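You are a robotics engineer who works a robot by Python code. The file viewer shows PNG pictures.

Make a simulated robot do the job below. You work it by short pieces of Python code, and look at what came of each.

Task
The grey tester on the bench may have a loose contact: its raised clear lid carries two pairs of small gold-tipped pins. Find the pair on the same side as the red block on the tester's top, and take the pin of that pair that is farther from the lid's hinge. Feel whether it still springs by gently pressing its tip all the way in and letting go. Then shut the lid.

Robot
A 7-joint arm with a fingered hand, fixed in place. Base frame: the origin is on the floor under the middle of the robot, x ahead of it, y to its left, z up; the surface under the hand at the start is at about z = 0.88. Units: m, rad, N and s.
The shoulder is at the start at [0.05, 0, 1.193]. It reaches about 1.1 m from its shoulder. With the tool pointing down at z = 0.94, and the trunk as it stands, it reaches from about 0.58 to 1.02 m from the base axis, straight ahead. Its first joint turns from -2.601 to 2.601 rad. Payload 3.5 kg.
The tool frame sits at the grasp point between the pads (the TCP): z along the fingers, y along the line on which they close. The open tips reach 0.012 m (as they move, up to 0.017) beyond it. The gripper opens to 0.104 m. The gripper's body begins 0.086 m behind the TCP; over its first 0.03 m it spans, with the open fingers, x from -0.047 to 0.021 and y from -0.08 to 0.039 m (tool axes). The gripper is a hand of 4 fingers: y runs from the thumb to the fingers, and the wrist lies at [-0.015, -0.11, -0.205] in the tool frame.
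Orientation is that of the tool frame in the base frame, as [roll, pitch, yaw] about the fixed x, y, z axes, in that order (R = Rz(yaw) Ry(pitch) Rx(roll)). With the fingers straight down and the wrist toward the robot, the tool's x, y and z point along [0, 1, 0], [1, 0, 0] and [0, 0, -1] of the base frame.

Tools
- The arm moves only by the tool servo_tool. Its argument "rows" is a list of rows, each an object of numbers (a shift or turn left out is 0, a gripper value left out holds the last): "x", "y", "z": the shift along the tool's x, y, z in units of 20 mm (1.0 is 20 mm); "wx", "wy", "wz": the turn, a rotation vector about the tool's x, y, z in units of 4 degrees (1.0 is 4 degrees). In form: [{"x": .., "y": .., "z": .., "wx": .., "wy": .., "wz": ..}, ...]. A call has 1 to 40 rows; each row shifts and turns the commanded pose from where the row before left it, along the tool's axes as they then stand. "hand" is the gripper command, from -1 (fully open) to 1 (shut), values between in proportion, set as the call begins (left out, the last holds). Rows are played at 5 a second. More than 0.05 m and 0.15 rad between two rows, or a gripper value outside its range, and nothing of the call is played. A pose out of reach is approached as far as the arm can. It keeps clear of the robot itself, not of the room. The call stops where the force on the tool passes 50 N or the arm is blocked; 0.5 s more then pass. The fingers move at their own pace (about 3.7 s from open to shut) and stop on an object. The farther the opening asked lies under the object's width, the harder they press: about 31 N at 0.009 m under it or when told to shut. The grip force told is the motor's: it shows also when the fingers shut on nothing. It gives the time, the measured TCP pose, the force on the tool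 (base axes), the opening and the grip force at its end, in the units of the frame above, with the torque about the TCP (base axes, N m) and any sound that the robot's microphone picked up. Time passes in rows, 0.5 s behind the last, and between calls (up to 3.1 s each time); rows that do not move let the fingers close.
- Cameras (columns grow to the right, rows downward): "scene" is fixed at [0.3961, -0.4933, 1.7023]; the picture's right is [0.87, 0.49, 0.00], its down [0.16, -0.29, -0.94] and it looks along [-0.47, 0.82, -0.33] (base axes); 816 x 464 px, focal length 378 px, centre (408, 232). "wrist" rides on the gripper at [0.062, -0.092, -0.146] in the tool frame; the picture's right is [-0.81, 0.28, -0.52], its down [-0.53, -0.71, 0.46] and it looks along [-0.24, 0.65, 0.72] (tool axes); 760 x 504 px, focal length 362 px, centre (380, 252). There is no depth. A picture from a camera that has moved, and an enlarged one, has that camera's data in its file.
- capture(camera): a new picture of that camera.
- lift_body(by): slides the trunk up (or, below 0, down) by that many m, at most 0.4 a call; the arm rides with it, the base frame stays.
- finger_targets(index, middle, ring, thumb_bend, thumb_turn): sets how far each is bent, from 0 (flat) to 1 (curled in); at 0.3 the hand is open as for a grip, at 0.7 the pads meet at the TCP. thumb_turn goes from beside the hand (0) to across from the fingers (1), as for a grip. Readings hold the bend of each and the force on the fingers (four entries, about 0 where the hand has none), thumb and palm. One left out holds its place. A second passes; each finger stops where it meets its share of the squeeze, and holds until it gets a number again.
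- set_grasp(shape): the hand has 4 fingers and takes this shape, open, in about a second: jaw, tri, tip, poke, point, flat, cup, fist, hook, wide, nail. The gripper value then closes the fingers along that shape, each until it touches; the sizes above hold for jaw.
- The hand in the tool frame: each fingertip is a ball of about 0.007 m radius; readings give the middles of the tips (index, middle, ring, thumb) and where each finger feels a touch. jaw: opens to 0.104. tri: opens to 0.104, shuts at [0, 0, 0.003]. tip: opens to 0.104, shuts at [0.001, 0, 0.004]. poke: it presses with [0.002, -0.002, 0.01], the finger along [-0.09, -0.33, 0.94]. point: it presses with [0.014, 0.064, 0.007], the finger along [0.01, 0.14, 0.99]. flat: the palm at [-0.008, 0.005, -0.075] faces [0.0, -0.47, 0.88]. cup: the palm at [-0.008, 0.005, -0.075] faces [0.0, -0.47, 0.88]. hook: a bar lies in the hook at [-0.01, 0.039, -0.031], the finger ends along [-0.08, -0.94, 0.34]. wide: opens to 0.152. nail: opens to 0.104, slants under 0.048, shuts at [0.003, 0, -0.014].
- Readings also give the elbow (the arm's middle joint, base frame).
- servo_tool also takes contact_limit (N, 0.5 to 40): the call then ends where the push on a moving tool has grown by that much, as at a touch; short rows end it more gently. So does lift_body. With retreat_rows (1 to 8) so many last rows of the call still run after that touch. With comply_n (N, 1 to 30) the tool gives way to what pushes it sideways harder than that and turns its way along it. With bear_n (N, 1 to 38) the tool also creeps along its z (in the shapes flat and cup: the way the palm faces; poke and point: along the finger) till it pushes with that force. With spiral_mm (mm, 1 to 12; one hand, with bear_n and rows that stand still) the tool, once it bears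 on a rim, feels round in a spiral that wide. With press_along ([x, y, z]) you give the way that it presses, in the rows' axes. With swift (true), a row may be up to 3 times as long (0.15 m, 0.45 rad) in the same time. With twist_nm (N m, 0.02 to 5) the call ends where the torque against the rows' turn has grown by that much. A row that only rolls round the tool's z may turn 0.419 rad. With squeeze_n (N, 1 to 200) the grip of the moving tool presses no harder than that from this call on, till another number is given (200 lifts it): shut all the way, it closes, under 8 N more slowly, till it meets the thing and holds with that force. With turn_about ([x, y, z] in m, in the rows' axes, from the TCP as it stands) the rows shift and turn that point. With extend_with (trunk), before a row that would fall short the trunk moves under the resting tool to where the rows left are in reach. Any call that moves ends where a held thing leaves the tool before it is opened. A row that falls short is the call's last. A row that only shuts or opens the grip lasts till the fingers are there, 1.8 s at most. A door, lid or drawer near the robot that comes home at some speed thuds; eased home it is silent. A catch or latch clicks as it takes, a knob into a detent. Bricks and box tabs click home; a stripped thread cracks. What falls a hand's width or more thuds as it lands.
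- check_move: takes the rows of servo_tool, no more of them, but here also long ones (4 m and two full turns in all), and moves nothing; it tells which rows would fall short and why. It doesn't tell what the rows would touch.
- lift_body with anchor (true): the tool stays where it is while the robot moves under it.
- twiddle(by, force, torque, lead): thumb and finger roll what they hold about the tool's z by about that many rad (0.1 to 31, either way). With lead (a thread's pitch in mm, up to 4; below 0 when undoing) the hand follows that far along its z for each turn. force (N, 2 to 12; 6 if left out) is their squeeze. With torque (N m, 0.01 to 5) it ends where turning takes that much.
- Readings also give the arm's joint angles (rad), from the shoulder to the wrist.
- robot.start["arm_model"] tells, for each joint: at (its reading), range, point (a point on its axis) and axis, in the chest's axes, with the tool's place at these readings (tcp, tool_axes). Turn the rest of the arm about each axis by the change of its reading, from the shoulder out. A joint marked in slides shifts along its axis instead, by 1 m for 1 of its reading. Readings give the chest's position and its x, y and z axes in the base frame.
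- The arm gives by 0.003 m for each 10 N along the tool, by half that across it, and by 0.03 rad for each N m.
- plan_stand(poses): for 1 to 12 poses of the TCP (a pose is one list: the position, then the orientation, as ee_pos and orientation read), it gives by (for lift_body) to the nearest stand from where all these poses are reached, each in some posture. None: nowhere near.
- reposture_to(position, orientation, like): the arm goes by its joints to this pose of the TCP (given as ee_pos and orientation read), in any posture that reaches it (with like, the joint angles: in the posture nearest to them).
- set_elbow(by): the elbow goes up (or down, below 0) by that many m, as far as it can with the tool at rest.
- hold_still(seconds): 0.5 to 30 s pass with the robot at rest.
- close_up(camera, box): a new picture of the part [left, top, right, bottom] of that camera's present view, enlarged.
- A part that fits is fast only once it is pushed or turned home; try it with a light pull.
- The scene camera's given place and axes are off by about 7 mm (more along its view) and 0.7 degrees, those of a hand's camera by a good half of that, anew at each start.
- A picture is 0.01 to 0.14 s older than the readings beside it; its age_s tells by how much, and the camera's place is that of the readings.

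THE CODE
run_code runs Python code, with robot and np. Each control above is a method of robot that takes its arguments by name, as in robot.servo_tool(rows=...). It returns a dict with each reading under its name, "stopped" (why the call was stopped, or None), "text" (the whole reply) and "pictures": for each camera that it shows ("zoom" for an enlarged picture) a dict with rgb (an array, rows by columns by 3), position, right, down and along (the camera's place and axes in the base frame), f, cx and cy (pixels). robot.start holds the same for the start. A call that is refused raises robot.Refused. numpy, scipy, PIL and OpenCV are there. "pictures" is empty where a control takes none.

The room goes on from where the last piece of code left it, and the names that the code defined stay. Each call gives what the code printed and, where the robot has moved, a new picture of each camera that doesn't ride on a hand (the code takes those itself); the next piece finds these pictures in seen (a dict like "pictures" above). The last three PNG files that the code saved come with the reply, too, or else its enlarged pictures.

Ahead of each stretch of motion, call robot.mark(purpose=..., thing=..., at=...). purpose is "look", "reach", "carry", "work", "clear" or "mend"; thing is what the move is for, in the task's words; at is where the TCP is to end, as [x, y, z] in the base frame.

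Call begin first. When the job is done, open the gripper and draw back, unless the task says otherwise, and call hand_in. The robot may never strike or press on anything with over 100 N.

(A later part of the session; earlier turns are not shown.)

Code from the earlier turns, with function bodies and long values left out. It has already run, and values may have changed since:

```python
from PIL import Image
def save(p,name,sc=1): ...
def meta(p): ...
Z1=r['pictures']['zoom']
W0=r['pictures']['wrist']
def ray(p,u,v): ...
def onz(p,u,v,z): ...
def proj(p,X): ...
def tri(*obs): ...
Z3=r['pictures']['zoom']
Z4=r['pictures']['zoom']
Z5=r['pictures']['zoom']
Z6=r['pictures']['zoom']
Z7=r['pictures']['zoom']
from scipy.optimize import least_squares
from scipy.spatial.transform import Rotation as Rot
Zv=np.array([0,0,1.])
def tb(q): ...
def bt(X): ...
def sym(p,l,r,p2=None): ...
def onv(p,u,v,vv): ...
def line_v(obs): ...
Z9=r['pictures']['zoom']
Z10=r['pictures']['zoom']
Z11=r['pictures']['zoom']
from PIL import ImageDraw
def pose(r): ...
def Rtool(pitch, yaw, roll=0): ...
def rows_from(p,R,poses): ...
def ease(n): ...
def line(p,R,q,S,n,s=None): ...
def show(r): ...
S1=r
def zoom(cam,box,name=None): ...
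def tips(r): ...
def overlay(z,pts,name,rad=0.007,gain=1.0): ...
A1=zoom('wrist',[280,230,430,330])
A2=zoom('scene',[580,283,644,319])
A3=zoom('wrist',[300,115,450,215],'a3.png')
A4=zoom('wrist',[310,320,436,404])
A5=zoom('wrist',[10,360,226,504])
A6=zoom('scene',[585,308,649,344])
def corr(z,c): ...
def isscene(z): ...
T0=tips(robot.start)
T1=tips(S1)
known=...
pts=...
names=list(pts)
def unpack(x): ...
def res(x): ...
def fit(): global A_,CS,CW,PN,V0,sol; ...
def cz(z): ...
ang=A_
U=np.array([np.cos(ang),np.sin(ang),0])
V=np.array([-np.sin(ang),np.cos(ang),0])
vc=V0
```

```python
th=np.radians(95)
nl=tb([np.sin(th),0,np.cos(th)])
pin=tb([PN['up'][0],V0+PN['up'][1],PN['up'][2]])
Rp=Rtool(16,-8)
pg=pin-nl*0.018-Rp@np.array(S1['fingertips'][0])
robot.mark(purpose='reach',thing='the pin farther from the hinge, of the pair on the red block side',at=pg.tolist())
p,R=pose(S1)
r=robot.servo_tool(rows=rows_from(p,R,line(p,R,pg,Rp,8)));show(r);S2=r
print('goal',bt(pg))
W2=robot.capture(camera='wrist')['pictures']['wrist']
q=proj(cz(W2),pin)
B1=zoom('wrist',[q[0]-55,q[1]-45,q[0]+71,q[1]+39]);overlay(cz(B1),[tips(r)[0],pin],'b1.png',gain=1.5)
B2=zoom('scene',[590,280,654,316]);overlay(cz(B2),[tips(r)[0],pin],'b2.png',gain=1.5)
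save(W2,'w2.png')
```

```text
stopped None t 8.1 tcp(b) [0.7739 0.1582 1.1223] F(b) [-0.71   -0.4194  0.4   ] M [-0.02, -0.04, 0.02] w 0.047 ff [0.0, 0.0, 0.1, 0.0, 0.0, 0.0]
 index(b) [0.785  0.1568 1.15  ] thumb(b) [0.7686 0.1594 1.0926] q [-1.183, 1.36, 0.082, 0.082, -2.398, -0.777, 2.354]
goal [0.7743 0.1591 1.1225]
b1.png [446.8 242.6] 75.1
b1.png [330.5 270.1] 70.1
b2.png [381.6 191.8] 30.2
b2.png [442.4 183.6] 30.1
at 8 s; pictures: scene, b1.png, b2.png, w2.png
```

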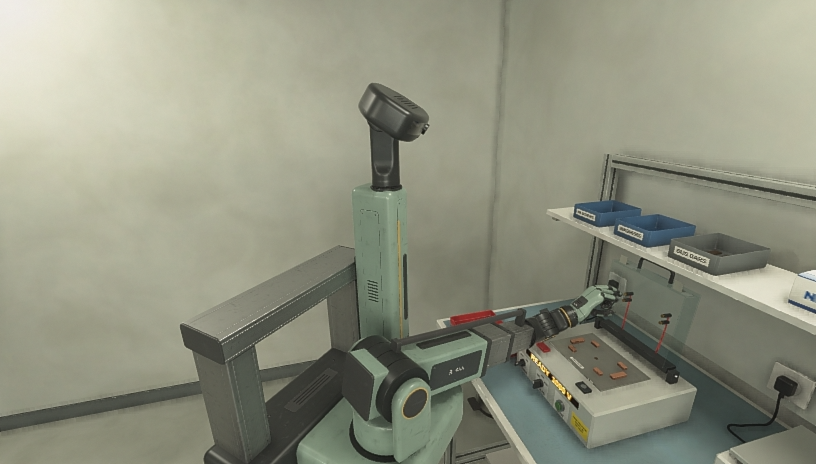

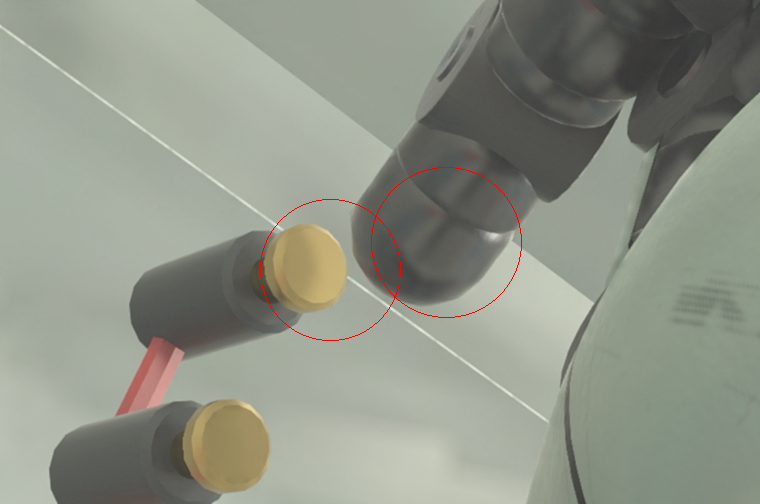

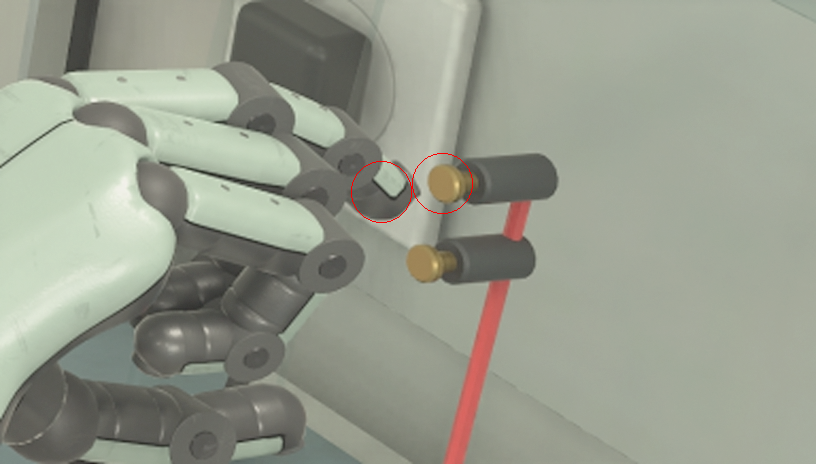

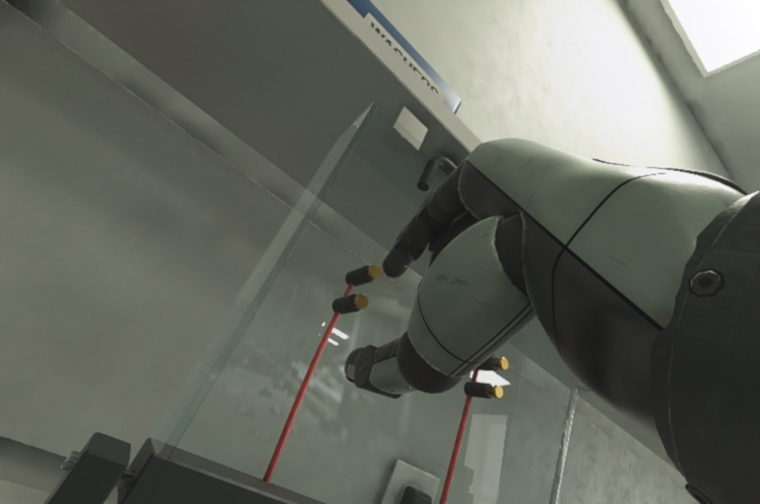

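```python
Xf,e=tri((cz(B1),424,231),(cz(B2),383,191));print(bt(Xf),e)
Xp,e=tri((cz(B1),310,267),(cz(B2),442,184));print(bt(Xp),e)
d=Xp-Xf;print('along',d@nl,'lateral',bt(d-(d@nl)*nl))
Xb,e=tri((cz(B1),266,282),(cz(B2),474,180));print('barrel mouth',bt(Xb),e,(Xb-Xp)@nl)
Xe,e=tri((cz(B1),170,311),(cz(B2),543,175));print('barrel end',bt(Xe),e,bt(Xe-Xp))
B3=zoom('scene',[612,291,640,307],'b3.png')
```

```text
[0.7865 0.1583 1.1498] [array([0.9, 6.3]), array([-1.3, -2.5])]
[0.8044 0.1591 1.1479] [array([0.5, 2.8]), array([-0.7, -1.1])]
along 0.018011102562479973 lateral [-0.      0.0008 -0.0003]
barrel mouth [0.8133 0.1588 1.1476] [array([0.4, 1.6]), array([-0.5, -0.6])] 0.008904547939718316
barrel end [0.8332 0.1587 1.146 ] [array([0.6, 3.5]), array([-0.9, -1.6])] [ 0.0287 -0.0005 -0.002 ]
at 8 s; pictures: b3.png
```

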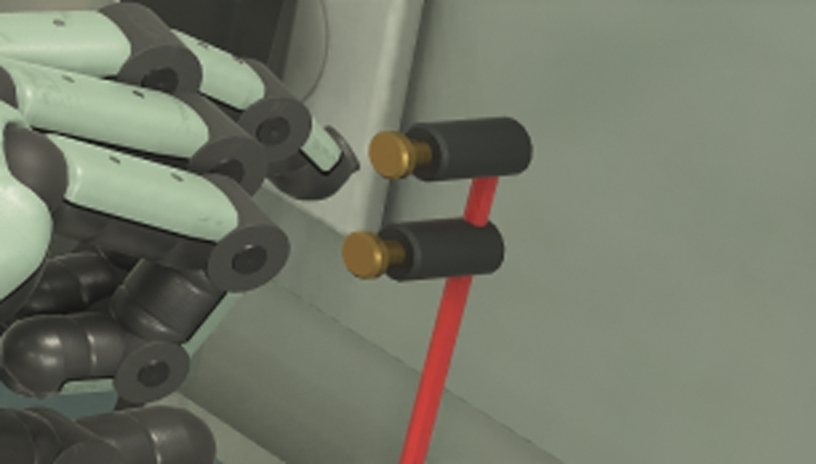

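```python
p,R=pose(S2)
robot.mark(purpose='work',thing='the pin farther from the hinge: press its tip all the way in',at=(p+nl*0.018).tolist())
def shift(R,dv,n,hold=0,s=None):
    return rows_from(np.zeros(3),R,line(np.zeros(3),R,dv,R,n,s))+[dict(x=0.)]*hold
r=robot.servo_tool(rows=shift(R,nl*0.0135+V*0.0007,7,2),contact_limit=4);show(r);print(r['text']);S3=r
print('adv',(tips(r)[0]-tips(S2)[0])@nl)
B4=zoom('wrist',[q[0]-55,q[1]-45,q[0]+71,q[1]+39]);overlay(B4,[],'b4.png',gain=1.5)
B5=zoom('scene',[612,291,640,307],'b5.png')
```

```text
stopped None t 10.1 tcp(b) [0.7865 0.16   1.1203] F(b) [-0.7022  0.712   1.    ] M [0.02, -0.05, 0.0] w 0.0445 ff [1.3, 0.0, 0.0, 0.0, 0.1, 0.1]
 index(b) [0.7995 0.1589 1.1482] thumb(b) [0.7812 0.161  1.0906] q [-1.175, 1.361, 0.089, 0.089, -2.407, -0.771, 2.361]
time: 10.1
ee_pos: [0.4384, 0.6723, 1.1203]
orientation: [1.853, 0.003, 2.223]
ft_force: [-1.0, 0.0, 1.0]
mean force: [-1.46, -0.6, -0.18]
moment: [0.02, -0.05, 0.0]
width: 0.0445
finger_force: 0.0
shape: tip
bend: [0.51, 0.93, 0.95, 0.52, 1.0]
finger forces: [1.3, 0.0, 0.0, 0.0, 0.1, 0.1]
fingertips: [[0.0006, 0.0304, 0.0047], [-0.0093, -0.0042, -0.0472], [-0.025, -0.0064, -0.0555], [0.0004, -0.03, 0.0031]]
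touch: [[0.0026, 0.0328, 0.0136], -, -, -]
joint angles: [-1.175, 1.361, 0.089, 0.089, -2.407, -0.771, 2.361]
elbow: [0.2308, 0.4309, 1.0924]
joints allow a turn about the tool's z of: [1.571, -0.349]
trunk travel left (down, up): [-0.678, 0.032]
chest position: [-0.0012, 0.0008, 1.1928]
chest axes: [[1.0, 0.0, 0.0009], [0.0, 1.0, -0.0012], [-0.0009, 0.0012, 1.0]]
adv 0.014558562678806997
at 10 s; pictures: scene, b4.png, b5.png
```

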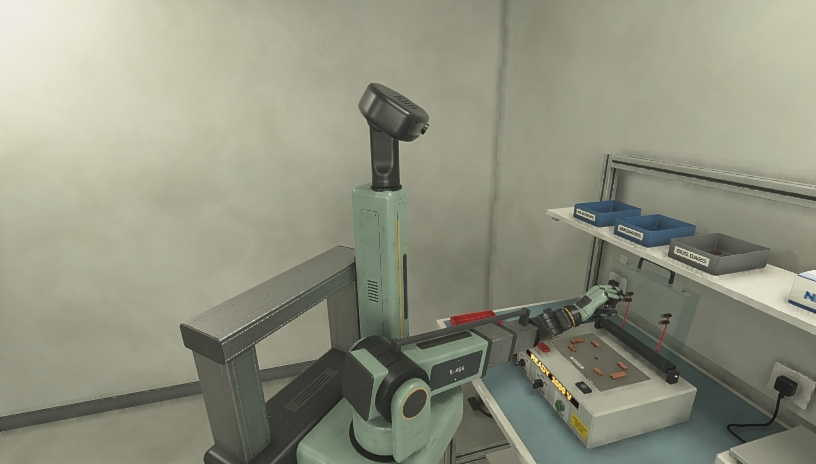

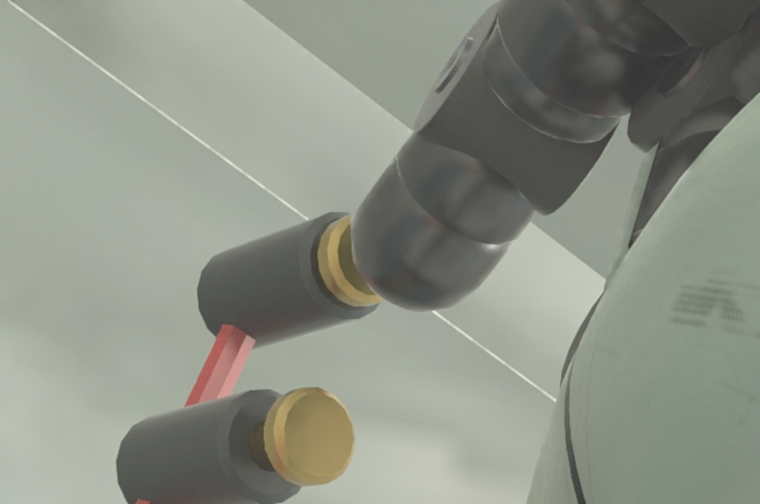

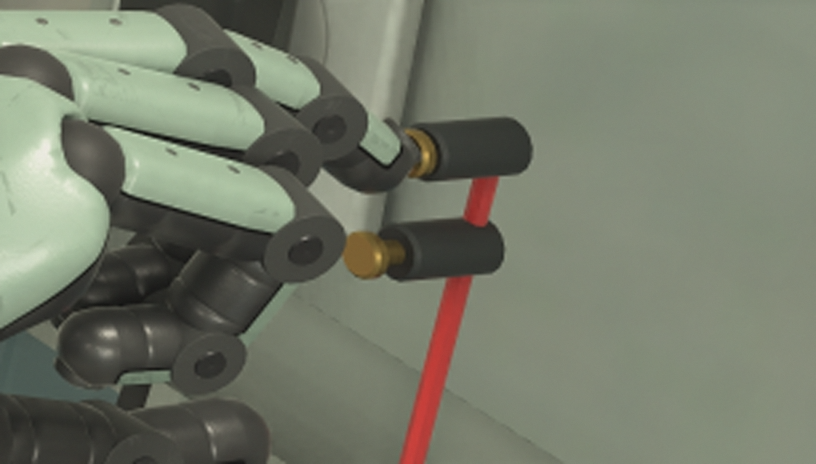

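```python
r=robot.servo_tool(rows=shift(R,nl*0.0016,3,2),contact_limit=3);show(r);print(r['text']);S4=r
print('adv',(pose(r)[0]-pose(S3)[0])@nl)
B6=zoom('wrist',[q[0]-55,q[1]-45,q[0]+71,q[1]+39]);overlay(B6,[],'b6.png',gain=1.5)
B7=zoom('scene',[612,291,640,307],'b7.png')
```

```text
stopped None t 11.6 tcp(b) [0.7883 0.159  1.1228] F(b) [-2.9776 -1.1109 -0.3   ] M [0.04, -0.04, -0.03] w 0.0456 ff [2.9, 0.0, 0.0, 0.0, 0.1, 0.0]
 index(b) [0.7998 0.157  1.1505] thumb(b) [0.7831 0.1601 1.0931] q [-1.175, 1.363, 0.089, 0.089, -2.407, -0.771, 2.363]
time: 11.6
ee_pos: [0.4404, 0.6729, 1.1228]
orientation: [1.851, 0.002, 2.221]
ft_force: [-1.3, -2.9, -0.3]
mean force: [-1.67, -2.04, 0.25]
moment: [0.04, -0.04, -0.03]
width: 0.0456
finger_force: 0.1
shape: tip
bend: [0.52, 0.93, 0.95, 0.52, 1.0]
finger forces: [2.9, 0.0, 0.0, 0.0, 0.1, 0.0]
fingertips: [[-0.0004, 0.0298, 0.0035], [-0.0093, -0.0042, -0.0472], [-0.025, -0.0064, -0.0555], [0.0004, -0.03, 0.0031]]
touch: [[0.0027, 0.0336, 0.012], -, -, -]
joint angles: [-1.175, 1.363, 0.089, 0.089, -2.407, -0.771, 2.363]
elbow: [0.2299, 0.4325, 1.092]
joints allow a turn about the tool's z of: [1.571, -0.349]
trunk travel left (down, up): [-0.678, 0.032]
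chest position: [-0.0012, 0.0005, 1.1928]
chest axes: [[1.0, 0.0, 0.0009], [0.0, 1.0, -0.0009], [-0.0009, 0.0009, 1.0]]
adv 0.0016067650777811756
at 12 s; pictures: scene, b6.png, b7.png
```

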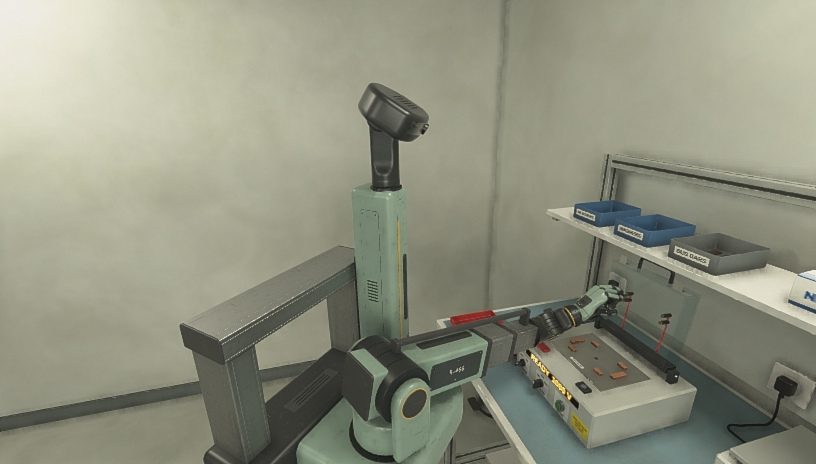

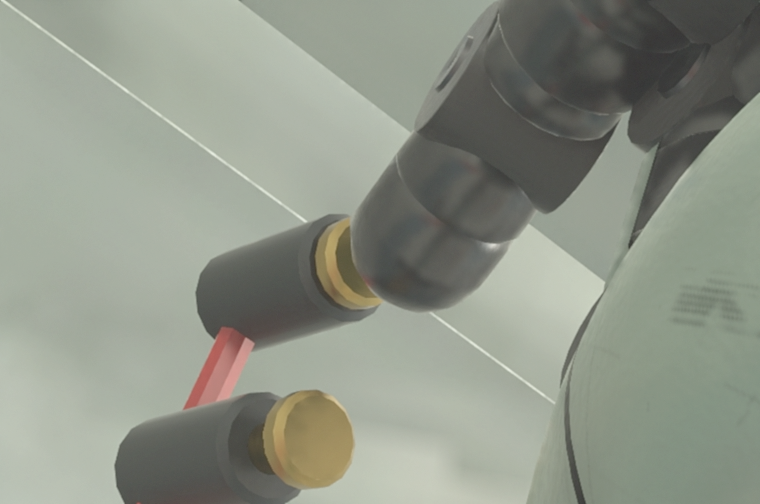

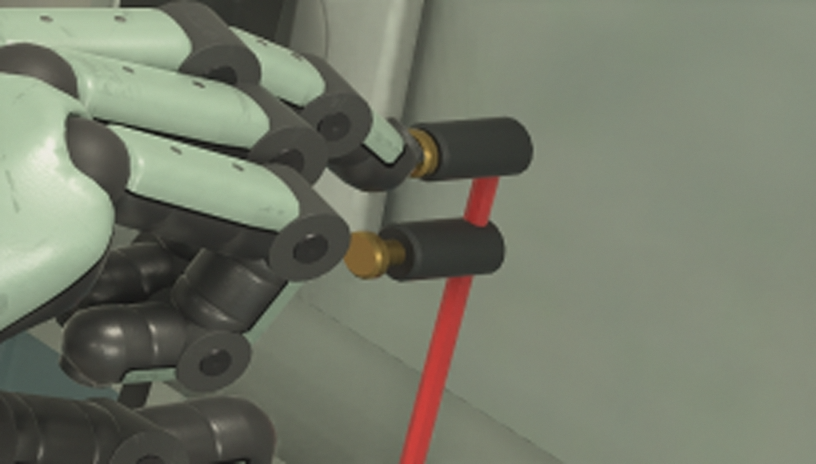

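```python
def goldedge(z,y0,y1):
    a=z['rgb'].astype(float)[y0:y1,330:470]; g=(a[...,0]-a[...,2]).mean(0)
    i=np.where(g>30)[0].max(); return 330+i+(g[i]-30)/(g[i]-g[i+1])
def darkedge(z,y0,y1):
    a=z['rgb'].astype(float)[y0:y1,500:560].mean((0,2)); m=(a[:10].mean()+a[-10:].mean())/2
    i=np.where(a<m)[0].max(); return 500+i+(m-a[i])/(a[i+1]-a[i])
sc=(proj(cz(B3),pin+nl*.001)-proj(cz(B3),pin));print('px/mm',sc)
for z in (B3,B5,B7): print(goldedge(z,150,160),goldedge(z,250,260),darkedge(z,145,155))
ims=[Image.fromarray((255*(z['rgb']/255.)**(1/1.6)).astype('uint8')).crop((340,100,550,200)).resize((840,400),Image.LANCZOS) for z in (B3,B5,B7)]
o=Image.new('RGB',(840,1200))
for i,m in enumerate(ims): o.paste(m,(0,400*i))
o.save('cmp.png')
```

```text
px/mm [ 4.3361 -0.3626]
430.5764705882353 403.45454545454544 531.7786053882726
435.7142857142857 403.4782608695652 532.001907790143
437.2583333333333 403.8840579710145 532.5329439252337
at 12 s; pictures: cmp.png
```

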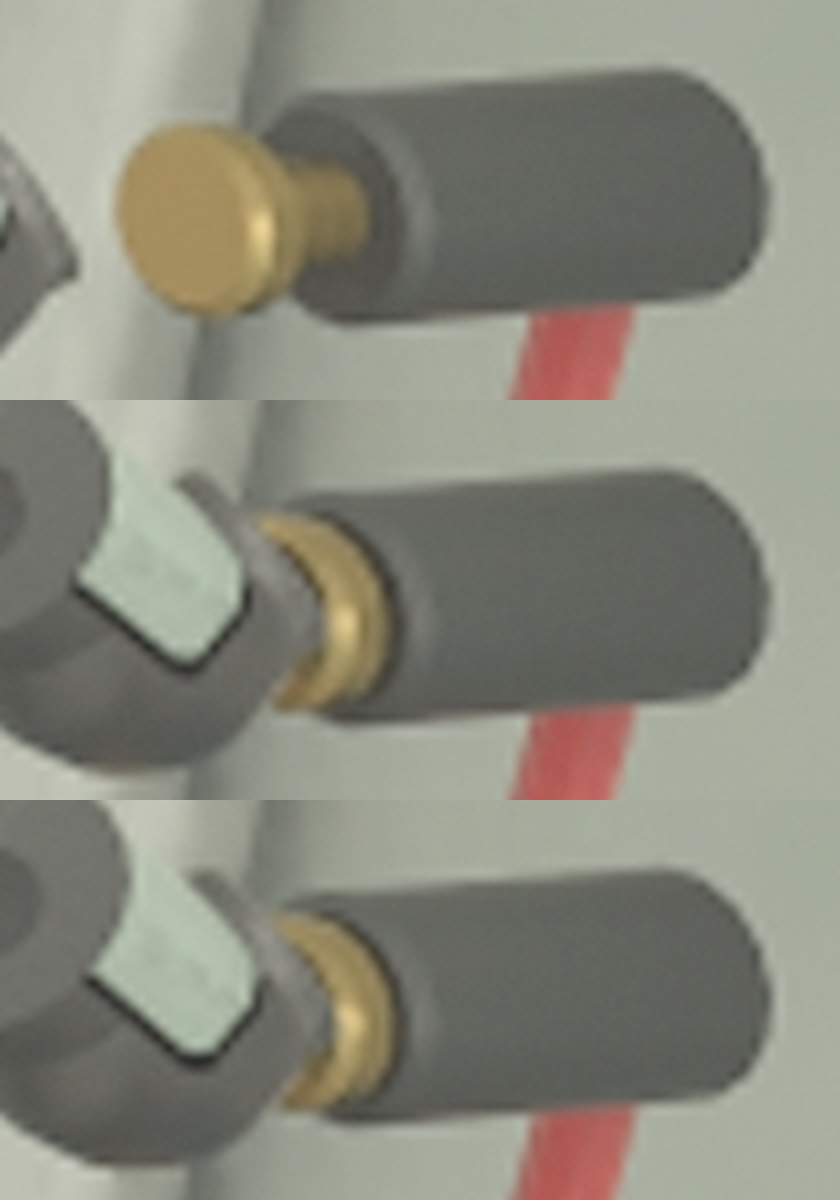

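```python
p,R=pose(S4)
robot.mark(purpose='clear',thing='the pin: let go of its tip',at=(p-nl*0.028).tolist())
r=robot.servo_tool(rows=shift(R,-nl*0.028,6));show(r);S5=r
B8=zoom('wrist',[q[0]-75,q[1]-35,q[0]+51,q[1]+49]);overlay(B8,[],'b8.png',gain=1.5)
B9=zoom('scene',[612,291,640,307],'b9.png')
def goldleft(z,y0,y1):
    a=z['rgb'].astype(float)[y0:y1,330:470]; g=(a[...,0]-a[...,2]).mean(0)
    return 330+np.where(g>35)[0].min()
print([(goldleft(z,150,160),goldleft(z,250,260)) for z in (B3,B9)])
B10=zoom('wrist',[330,90,495,200],'b10.png')
```

```text
stopped None t 13.2 tcp(b) [0.7622 0.1599 1.1231] F(b) [ 0.2867  0.5637 -0.6   ] M [-0.03, -0.01, 0.0] w 0.0465 ff [0.0, 0.1, 0.1, 0.0, 0.1, 0.0]
 index(b) [0.7737 0.158  1.1508] thumb(b) [0.757  0.161  1.0934] q [-1.192, 1.358, 0.077, 0.077, -2.393, -0.785, 2.347]
[(np.int64(368), np.int64(342)), (np.int64(370), np.int64(343))]
at 13 s; pictures: scene, b8.png, b9.png, b10.png
```

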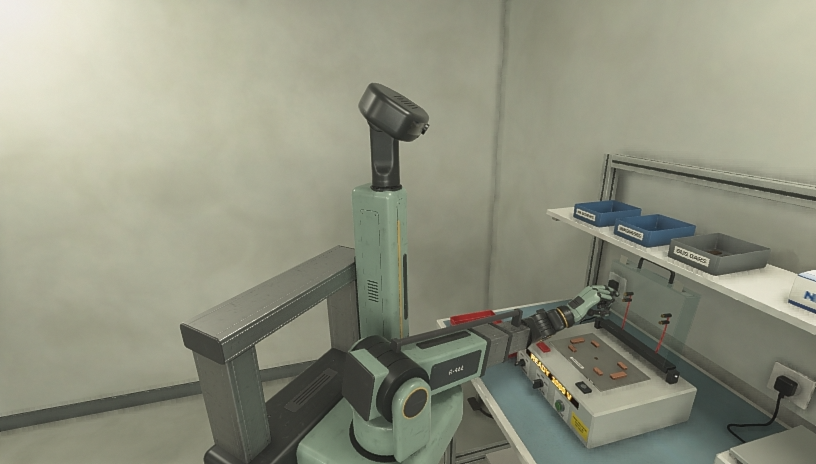

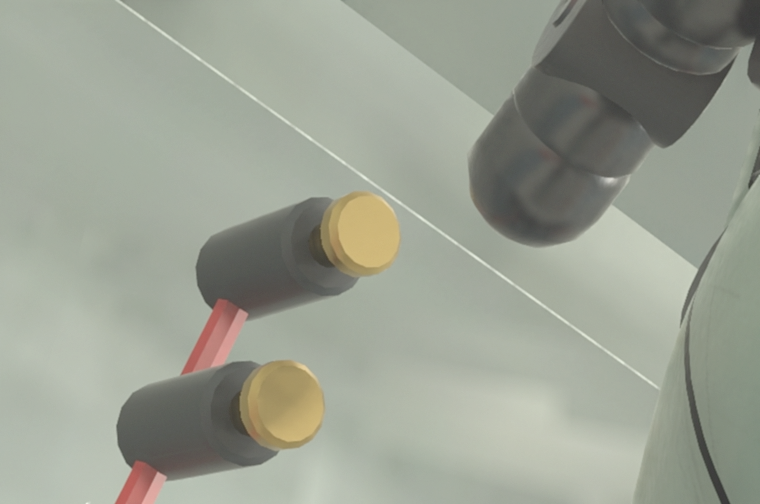

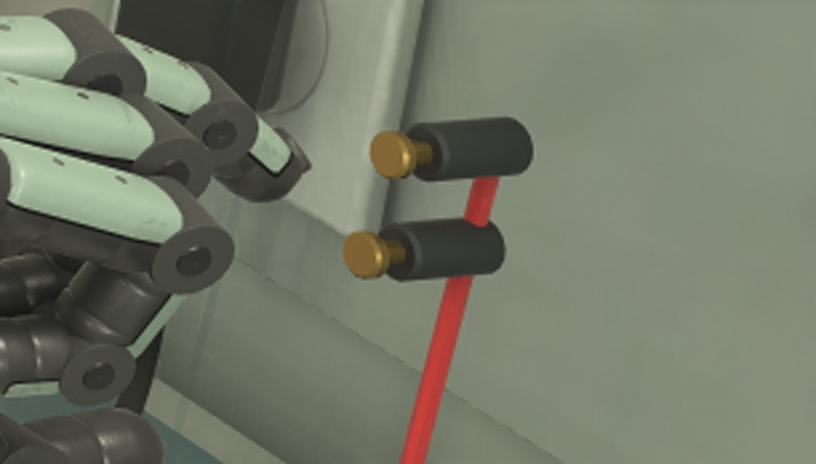

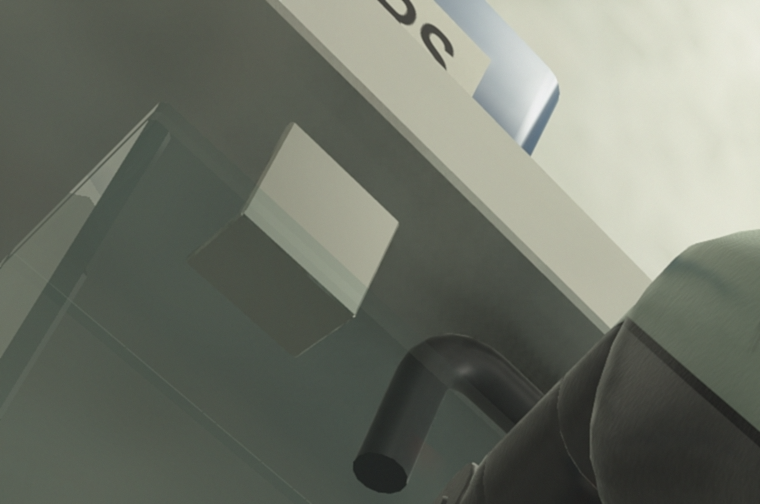

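```python
H=np.array([0.7985,1.0165]);TH0=95.3
def lidpt(theta,r_,n_,v_):
    t=np.radians(theta);return tb([H[0]-r_*np.cos(t)+n_*np.sin(t),v_,H[1]+r_*np.sin(t)+n_*np.cos(t)])
def Rl(pitch,yaw=-37):
    return Rot.from_rotvec(V*np.radians(pitch)).as_matrix()@Rot.from_rotvec(Zv*np.radians(yaw)).as_matrix()@np.array([V,Zv,U]).T
def bez(P,R,S,n,rot_end=1.0):
    w=Rot.from_matrix(R.T@S).as_rotvec();out=[]
    for t in ease(n):
        out.append(((1-t)**3*P[0]+3*(1-t)**2*t*P[1]+3*(1-t)*t*t*P[2]+t**3*P[3],R@Rot.from_rotvec(w*min(1,t/rot_end)).as_matrix()))
    return out
p,R=pose(S5)
pw=lidpt(TH0,0.2177,-0.0145,0.112);print(bt(pw))
path=bez([p,tb([.752,.152,1.20]),tb([.745,.150,1.240]),pw],R,Rl(1),14,.9)
# whole plan check
plan=[(pw,Rl(1)),(lidpt(76,.2177,-.0145,.112),Rl(-3))]
for t in np.linspace(76,0,9):
    S=Rl(15+30*(76-t)/76);plan.append((lidpt(t,.2563,.0046,.115)+S@[0,0,.005],S))
for a,S in plan: print(bt(a),np.linalg.norm(a+S@np.array([-.015,-.11,-.205])-[.05,0,1.193]).round(3))
print(robot.check_move(rows=rows_from(p,R,path+plan))['text'])
```

```text
[0.8042 0.112  1.2346]
[0.8042 0.112  1.2346] 0.652
[0.7318 0.112  1.2242] 0.596
[0.7448 0.112  1.2653] 0.576
[0.7043 0.112  1.2521] 0.537
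[0.6665 0.112  1.2324] 0.502
[0.6323 0.112  1.2068] 0.471
[0.6028 0.112  1.1759] 0.447
[0.5788 0.112  1.1406] 0.429
[0.5608 0.112  1.1019] 0.419
[0.5495 0.112  1.0607] 0.418
[0.545  0.112  1.0183] 0.424
every row is in reach
fingertips at the last pose, as now bent (base frame): [[0.321, 0.48, 1.037], [0.265, 0.456, 1.046], [0.261, 0.441, 1.055], [0.29, 0.45, 0.995]]
at 13 s; pictures: scene
```

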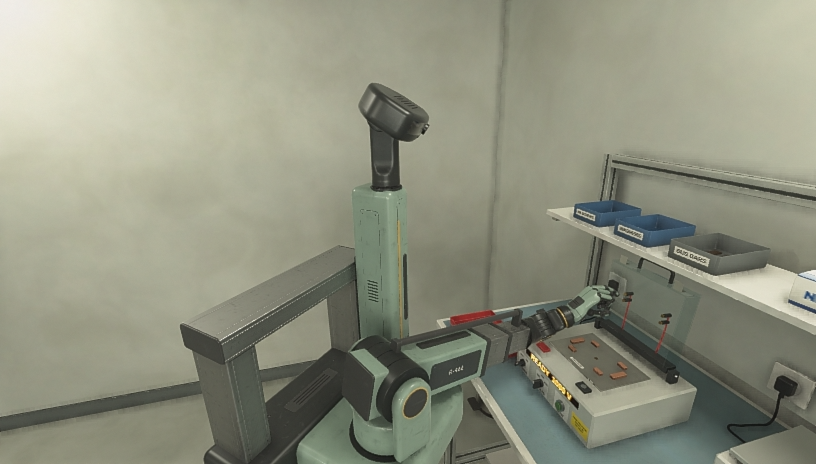

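```python
pw=lidpt(TH0,0.2177,-0.016,0.113)
path=bez([p,tb([.752,.152,1.20]),tb([.745,.150,1.240]),pw],R,Rl(1),14,.9)
robot.mark(purpose='reach',thing="the tester's lid, by its front wall",at=pw.tolist())
r=robot.servo_tool(rows=rows_from(p,R,path),hand=0.58);show(r);S6=r
D1=zoom('scene',[605,245,695,305]);overlay(cz(D1),[tips(r)[0],tips(r)[3]],'d1.png',gain=1.4)
D2=zoom('wrist',[260,170,500,370]);overlay(D2,[],'d2.png',gain=1.4)
```

```text
stopped None t 16.5 tcp(b) [0.8023 0.1125 1.2344] F(b) [ 0.6291 -1.065  -0.1   ] M [-0.03, 0.02, 0.0] w 0.0181 ff [0.0, 0.1, 0.1, 0.1, 0.0, 0.0]
 index(b) [0.805  0.1099 1.2519] thumb(b) [0.8039 0.1108 1.2148] q [-1.203, 1.473, 0.124, 0.124, -2.3, -1.218, 1.97]
d1.png [371.2 185.1] 19.6
d1.png [347.5 278. ] 19.4
at 17 s; pictures: scene, d1.png, d2.png
```

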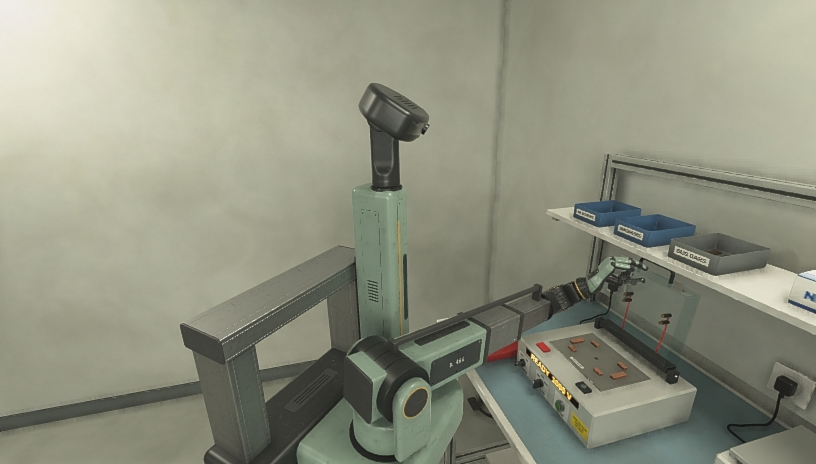

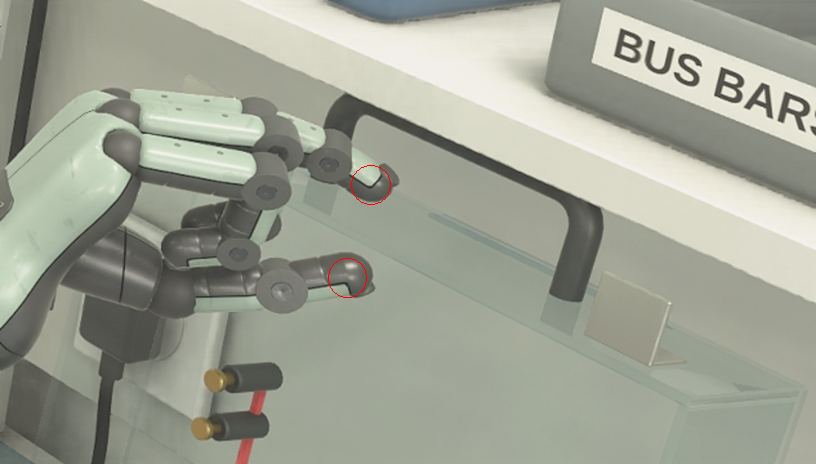

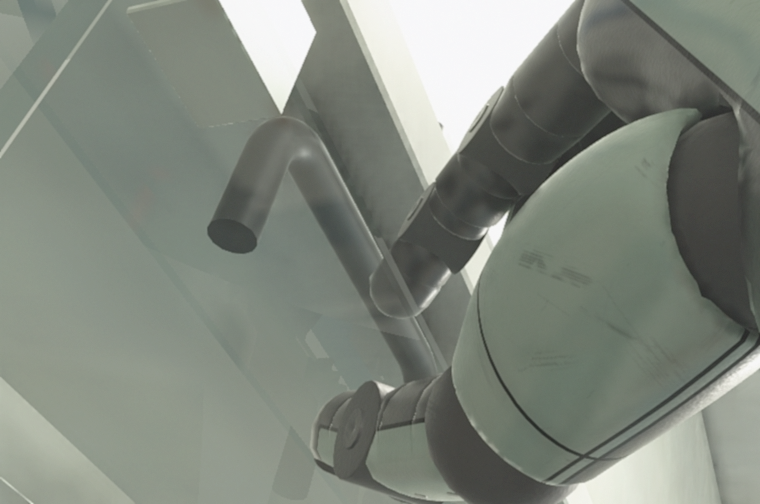

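```python
TH1=75
robot.mark(purpose='work',thing="the tester's lid: tip it out from under the shelf",at=lidpt(TH1,.2177,-.016,.113).tolist())
r=robot.servo_tool(rows=[dict(x=0.)],hand=1,squeeze_n=8);show(r);print(r['text']);S7=r
if r['finger forces'][0]>2 and r['finger forces'][4]>2:
    p,R=pose(r)
    path=[(lidpt(TH0+(TH1-TH0)*t,.2177,-.016,.113),Rl(1-4*t)) for t in ease(11)]
    r=robot.servo_tool(rows=rows_from(lidpt(TH0,.2177,-.016,.113),Rl(1),path)+[dict(x=0.)]*2);show(r);print(r['text']);S8=r
D3=zoom('scene',[570,245,700,345]);overlay(cz(D3),[tips(r)[0],tips(r)[3]],'d3.png',gain=1.2)
D4=zoom('wrist',[260,170,500,370]);overlay(D4,[],'d4.png',gain=1.4)
```

```text
stopped None t 17.8 tcp(b) [0.802  0.1122 1.2359] F(b) [1.0631 0.3462 2.3   ] M [0.03, -0.02, -0.01] w 0.0004 ff [7.8, 0.1, 0.0, 0.1, 5.8, 0.1]
 index(b) [0.8061 0.1103 1.2427] thumb(b) [0.8034 0.1104 1.2291] q [-1.203, 1.473, 0.124, 0.124, -2.3, -1.218, 1.972]
time: 17.8
ee_pos: [0.4833, 0.6498, 1.2359]
orientation: [1.586, 0.007, 1.723]
ft_force: [0.5, 1.0, 2.3]
mean force: [0.1, -0.04, 1.15]
moment: [0.03, -0.02, -0.01]
width: 0.0004
finger_force: 7.7
shape: tip
bend: [0.68, 0.95, 0.97, 0.69, 1.0]
finger forces: [7.8, 0.1, 0.0, 0.1, 5.8, 0.1]
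fingertips: [[0.0008, 0.0069, 0.0043], [-0.0085, -0.0046, -0.0497], [-0.0247, -0.0072, -0.0579], [-0.0006, -0.0068, 0.0023]]
touch: [[0.0011, 0.0027, 0.0038], -, -, [0.0004, -0.0008, 0.0035]]
joint angles: [-1.203, 1.473, 0.124, 0.124, -2.3, -1.218, 1.972]
elbow: [0.2502, 0.5071, 1.1376]
joints allow a turn about the tool's z of: [1.396, -1.222]
trunk travel left (down, up): [-0.678, 0.032]
chest position: [-0.0009, 0.0009, 1.1929]
chest axes: [[1.0, -0.0001, 0.0007], [0.0001, 1.0, -0.0012], [-0.0007, 0.0012, 1.0]]
stopped None t 20.5 tcp(b) [0.7258 0.1126 1.2253] F(b) [-0.1317  1.4152  5.9   ] M [0.04, -0.07, 0.04] w 0.0 ff [10.6, 0.1, 0.0, 0.0, 5.4, 0.0]
 index(b) [0.73   0.1104 1.2337] thumb(b) [0.7293 0.1106 1.2185] q [-1.248, 1.422, 0.094, 0.094, -2.34, -1.333, 2.023]
time: 20.5
ee_pos: [0.4295, 0.5958, 1.2253]
orientation: [1.527, -0.034, 1.725]
ft_force: [-1.1, 0.9, 5.9]
mean force: [0.3, 1.61, 5.24]
moment: [0.04, -0.07, 0.04]
width: 0.0
finger_force: 8.1
shape: tip
bend: [0.67, 1.0, 1.0, 0.7, 1.0]
finger forces: [10.6, 0.1, 0.0, 0.0, 5.4, 0.0]
fingertips: [[0.001, 0.0082, 0.0051], [-0.0092, -0.0031, -0.0592], [-0.025, -0.0039, -0.0647], [0.0002, -0.007, 0.0037]]
touch: [[0.0018, 0.0043, 0.0053], -, -, [-0.0001, -0.0012, 0.0015]]
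joint angles: [-1.248, 1.422, 0.094, 0.094, -2.34, -1.333, 2.023]
elbow: [0.2037, 0.458, 1.12]
joints allow a turn about the tool's z of: [1.222, -1.222]
trunk travel left (down, up): [-0.678, 0.032]
chest position: [-0.0014, 0.0007, 1.1929]
chest axes: [[1.0, 0.0, 0.0011], [0.0, 1.0, -0.0011], [-0.0011, 0.0011, 1.0]]
d3.png [346.1 155.2] 11.9
d3.png [340.4 178.5] 11.8
at 21 s; pictures: scene, d3.png, d4.png
```

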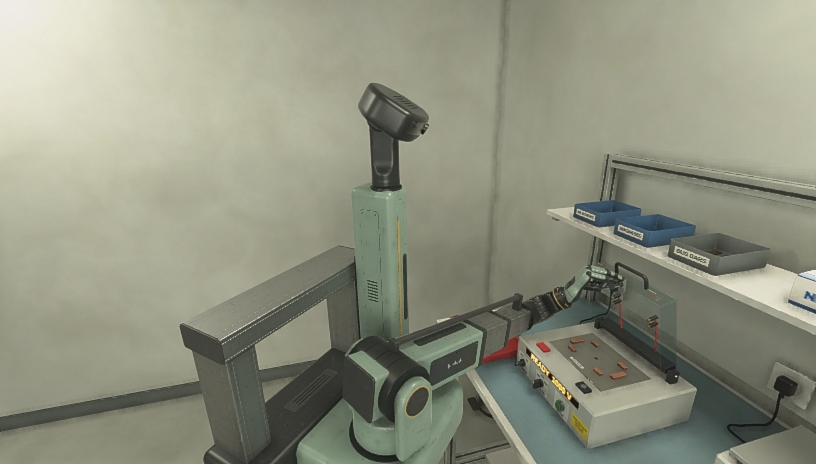

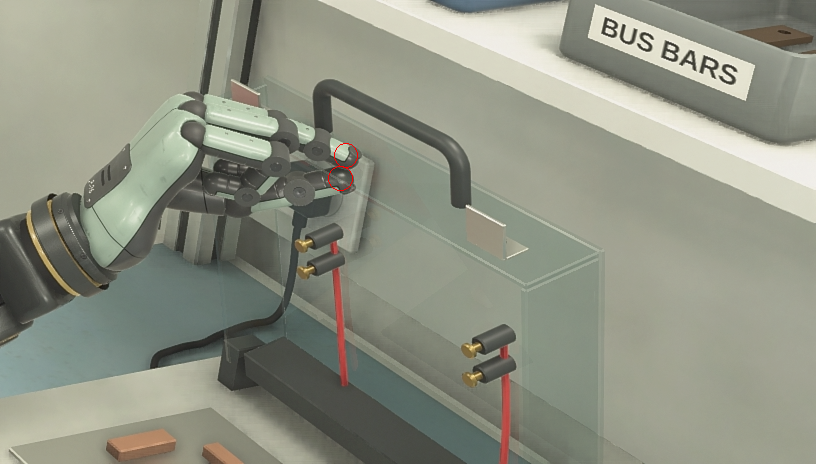

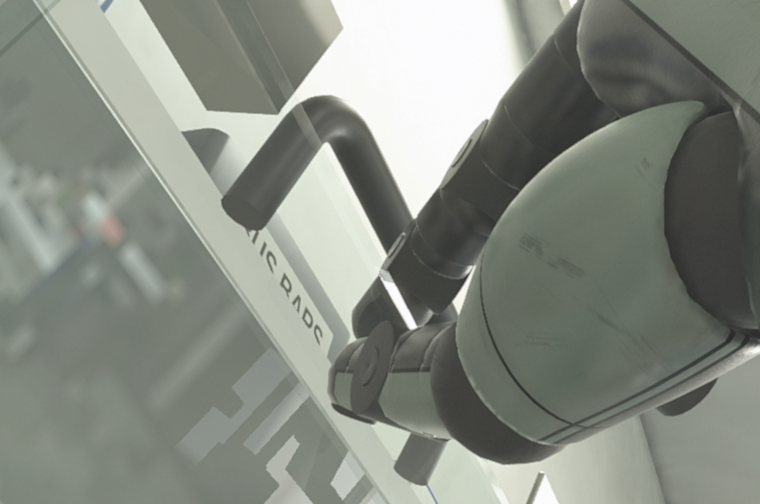

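```python
def nr(theta):
    t=np.radians(theta);return tb([np.sin(t),0,np.cos(t)]),tb([-np.cos(t),0,np.sin(t)])
n1,r1=nr(TH1)
p,R=pose(S8)
robot.mark(purpose='clear',thing="the lid's front wall",at=(p+n1*.0012+r1*.0015).tolist())
r=robot.servo_tool(rows=shift(R,n1*.0012+r1*.0015,1,3));show(r)
F=np.array(r['mean force']);print('Fn',F@n1,'Fr',F@r1);S9=r
if abs(F@n1)<1.3:
    r=robot.servo_tool(rows=[dict(x=0.)],hand=0.55);show(r);S9=r
D5=zoom('scene',[600,250,690,310]);overlay(cz(D5),[tips(r)[0],tips(r)[3]],'d5.png',gain=1.2)
D6=zoom('wrist',[260,170,500,370]);overlay(D6,[],'d6.png',gain=1.4)
```

```text
stopped None t 21.4 tcp(b) [0.7254 0.112  1.2247] F(b) [-0.8349  1.9857  3.1   ] M [0.03, -0.06, 0.0] w 0.0 ff [9.5, 0.1, 0.1, 0.1, 6.8, 0.0]
 index(b) [0.7292 0.1099 1.2325] thumb(b) [0.7289 0.1099 1.2179] q [-1.248, 1.424, 0.094, 0.094, -2.34, -1.332, 2.021]
Fn 0.683685637571027 Fr 3.1089852392401505
stopped None t 23.1 tcp(b) [0.7269 0.1119 1.2243] F(b) [ 0.001   0.1414 -0.3   ] M [0.02, -0.01, -0.01] w 0.0237 ff [0.1, 0.0, 0.0, 0.0, 0.1, 0.0]
 index(b) [0.7285 0.1095 1.2444] thumb(b) [0.7301 0.1105 1.2056] q [-1.248, 1.424, 0.094, 0.094, -2.339, -1.33, 2.019]
d5.png [231.  194.2] 19.9
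d5.png [214. 291.] 19.6
at 23 s; pictures: scene, d5.png, d6.png
```

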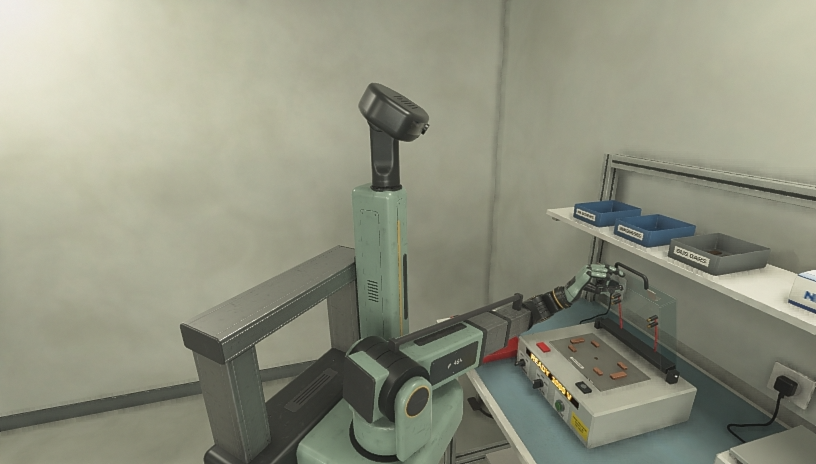

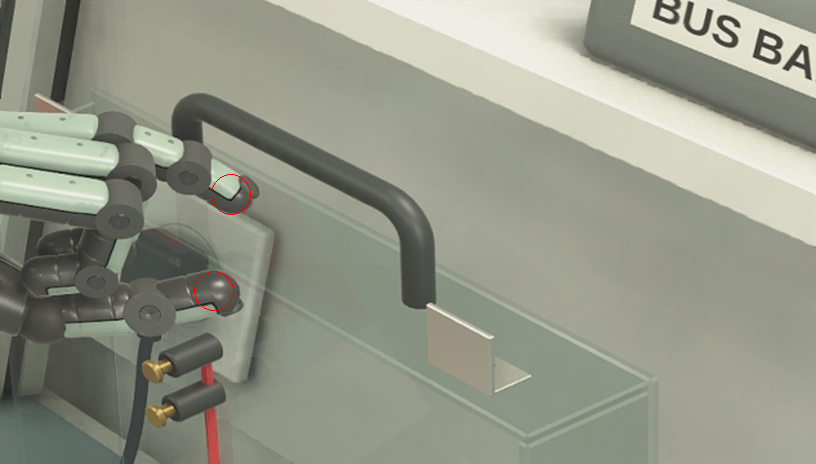

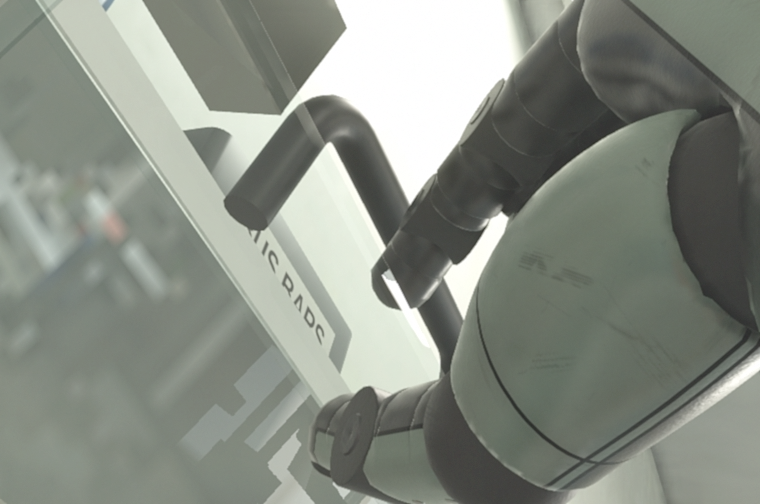

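```python
def local(P,theta=TH0):
    t=np.radians(theta);d=np.array([P[0],P[2]])-H
    return d@[-np.cos(t),np.sin(t)],d@[np.sin(t),np.cos(t)]
def lidangle(obs,t0):
    f=lambda x: np.concatenate([(proj(cz(z),lidpt(x[0],*local(PN[n]),V0+sd*PN[n][1]))-px) for z,n,sd,px in obs])
    s=least_squares(f,[t0]);return s.x[0],s.fun.round(1)
th1,e=lidangle([(D5,'tabTO',-1,(491,339)),(D5,'tabTI',-1,(427,305)),(D5,'rim',-1,(527,436)),(D5,'foot',-1,(418,302)),(D5,'tabTO',1,(35,95)),(D5,'up',1,(152,371))],75);print(th1,e)
print(lidangle([(D6,'foot',1,(247,212))],75))
print('bar',line_v([(cz(D5),300,150),(cz(D6),380,200)]),bt(lidpt(th1,.2563,.0046,.11)))
overlay(cz(D5),[lidpt(th1,.2563,.0046,v_) for v_ in (.07,.095,.12)],'d5.png',rad=.005)
overlay(cz(D6),[lidpt(th1,.2563,.0046,v_) for v_ in (.07,.095,.12)],'d6.png',rad=.005,gain=1.4)
```

```text
75.40491565799205 [ 1.   1.1  1.7  0.   0.4  5.4  1.6 -0.8  0.   0.2 -1.6  2.8]
(np.float64(75.68714662127086), array([-1.4, 10.7]))
bar [0.7392 1.2663] [0.7384 0.11   1.2657]
d5.png [357.3 182.1] 14.8
d5.png [297.8 152.2] 14.5
d5.png [240.9 123.5] 14.2
d6.png [439.6 320. ] 19.0
d6.png [409.4 257.6] 20.4
d6.png [374.6 185.6] 21.9
at 23 s; pictures: d5.png, d6.png
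```

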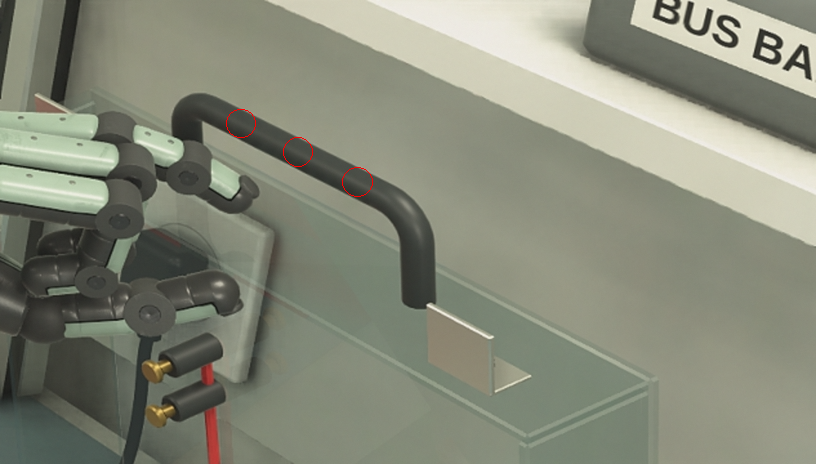

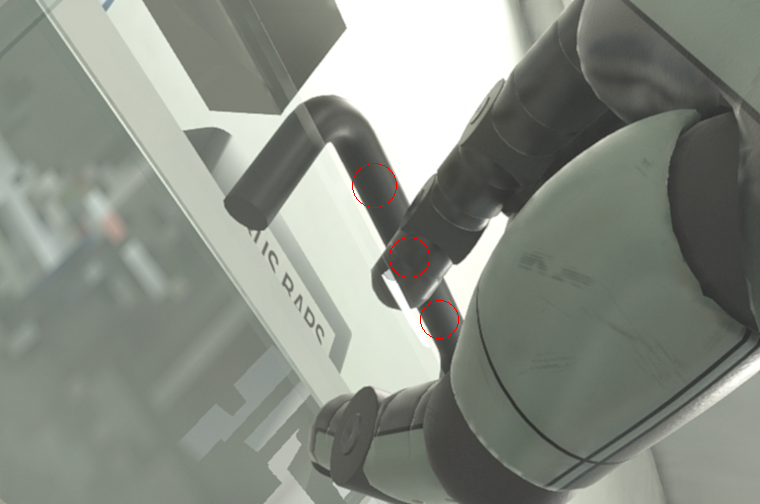

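```python
RB,NB,VB=0.2566,0.005,0.115
def barpose(t):
    S=Rl(35+10*(th1-t)/th1);return lidpt(t,RB,NB,VB)+S@[0,0,.003],S
p,R=pose(S9);pb,Sb=barpose(th1)
path=bez([p,lidpt(th1,.215,-.07,.13),lidpt(th1,.295,-.04,.135),pb],R,Sb,14)
mins=[]
for a,S in bez([p,lidpt(th1,.215,-.07,.13),lidpt(th1,.295,-.04,.135),pb],R,Sb,60):
    m=[]
    for t in ([0,.0195,.004],[0,-.0195,.004]):
        rr,nn=local(bt(a+S@t),th1)
        m+=[np.hypot(max(abs(rr-.2182)-.002,0),max(-.0242-nn,0))-.008,np.hypot(rr-RB,nn-NB)-.0125]
    mins.append(m)
print(np.min(mins,0))
print([np.linalg.norm(a+S@np.array([-.015,-.11,-.205])-[.05,0,1.193]).round(3) for a,S in map(barpose,np.linspace(th1,0,9))])
if np.min(mins)>0.003:
    robot.mark(purpose='reach',thing="the lid's handle",at=pb.tolist())
    r=robot.servo_tool(rows=rows_from(p,R,path));show(r);S10=r
    p,R=pose(r);print('bar in tool',R.T@(lidpt(th1,RB,NB,VB)-p))
    D7=zoom('scene',[590,240,680,300]);overlay(cz(D7),[tips(r)[0],tips(r)[3]],'d7.png',gain=1.3)
    D8=zoom('wrist',[260,190,500,390]);overlay(D8,[],'d8.png',gain=1.4)
```

```text
[0.0091 0.0055 0.0088 0.0077]
[np.float64(0.57), np.float64(0.534), np.float64(0.501), np.float64(0.471), np.float64(0.446), np.float64(0.428), np.float64(0.418), np.float64(0.416), np.float64(0.424)]
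stopped None t 26.4 tcp(b) [0.7396 0.1119 1.2649] F(b) [-0.4252 -0.1385 -0.6   ] M [0.03, 0.03, 0.01] w 0.0237 ff [0.0, 0.0, 0.1, 0.0, 0.1, 0.0]
 index(b) [0.7532 0.1094 1.2798] thumb(b) [0.7303 0.11   1.2474] q [-1.269, 1.717, 0.084, 0.084, -1.625, -0.977, 1.129]
bar in tool [ 0.0017  0.0004 -0.003 ]
d7.png [383.7 170.6] 20.0
d7.png [312.9 262.4] 19.9
at 26 s; pictures: scene, d7.png, d8.png
```

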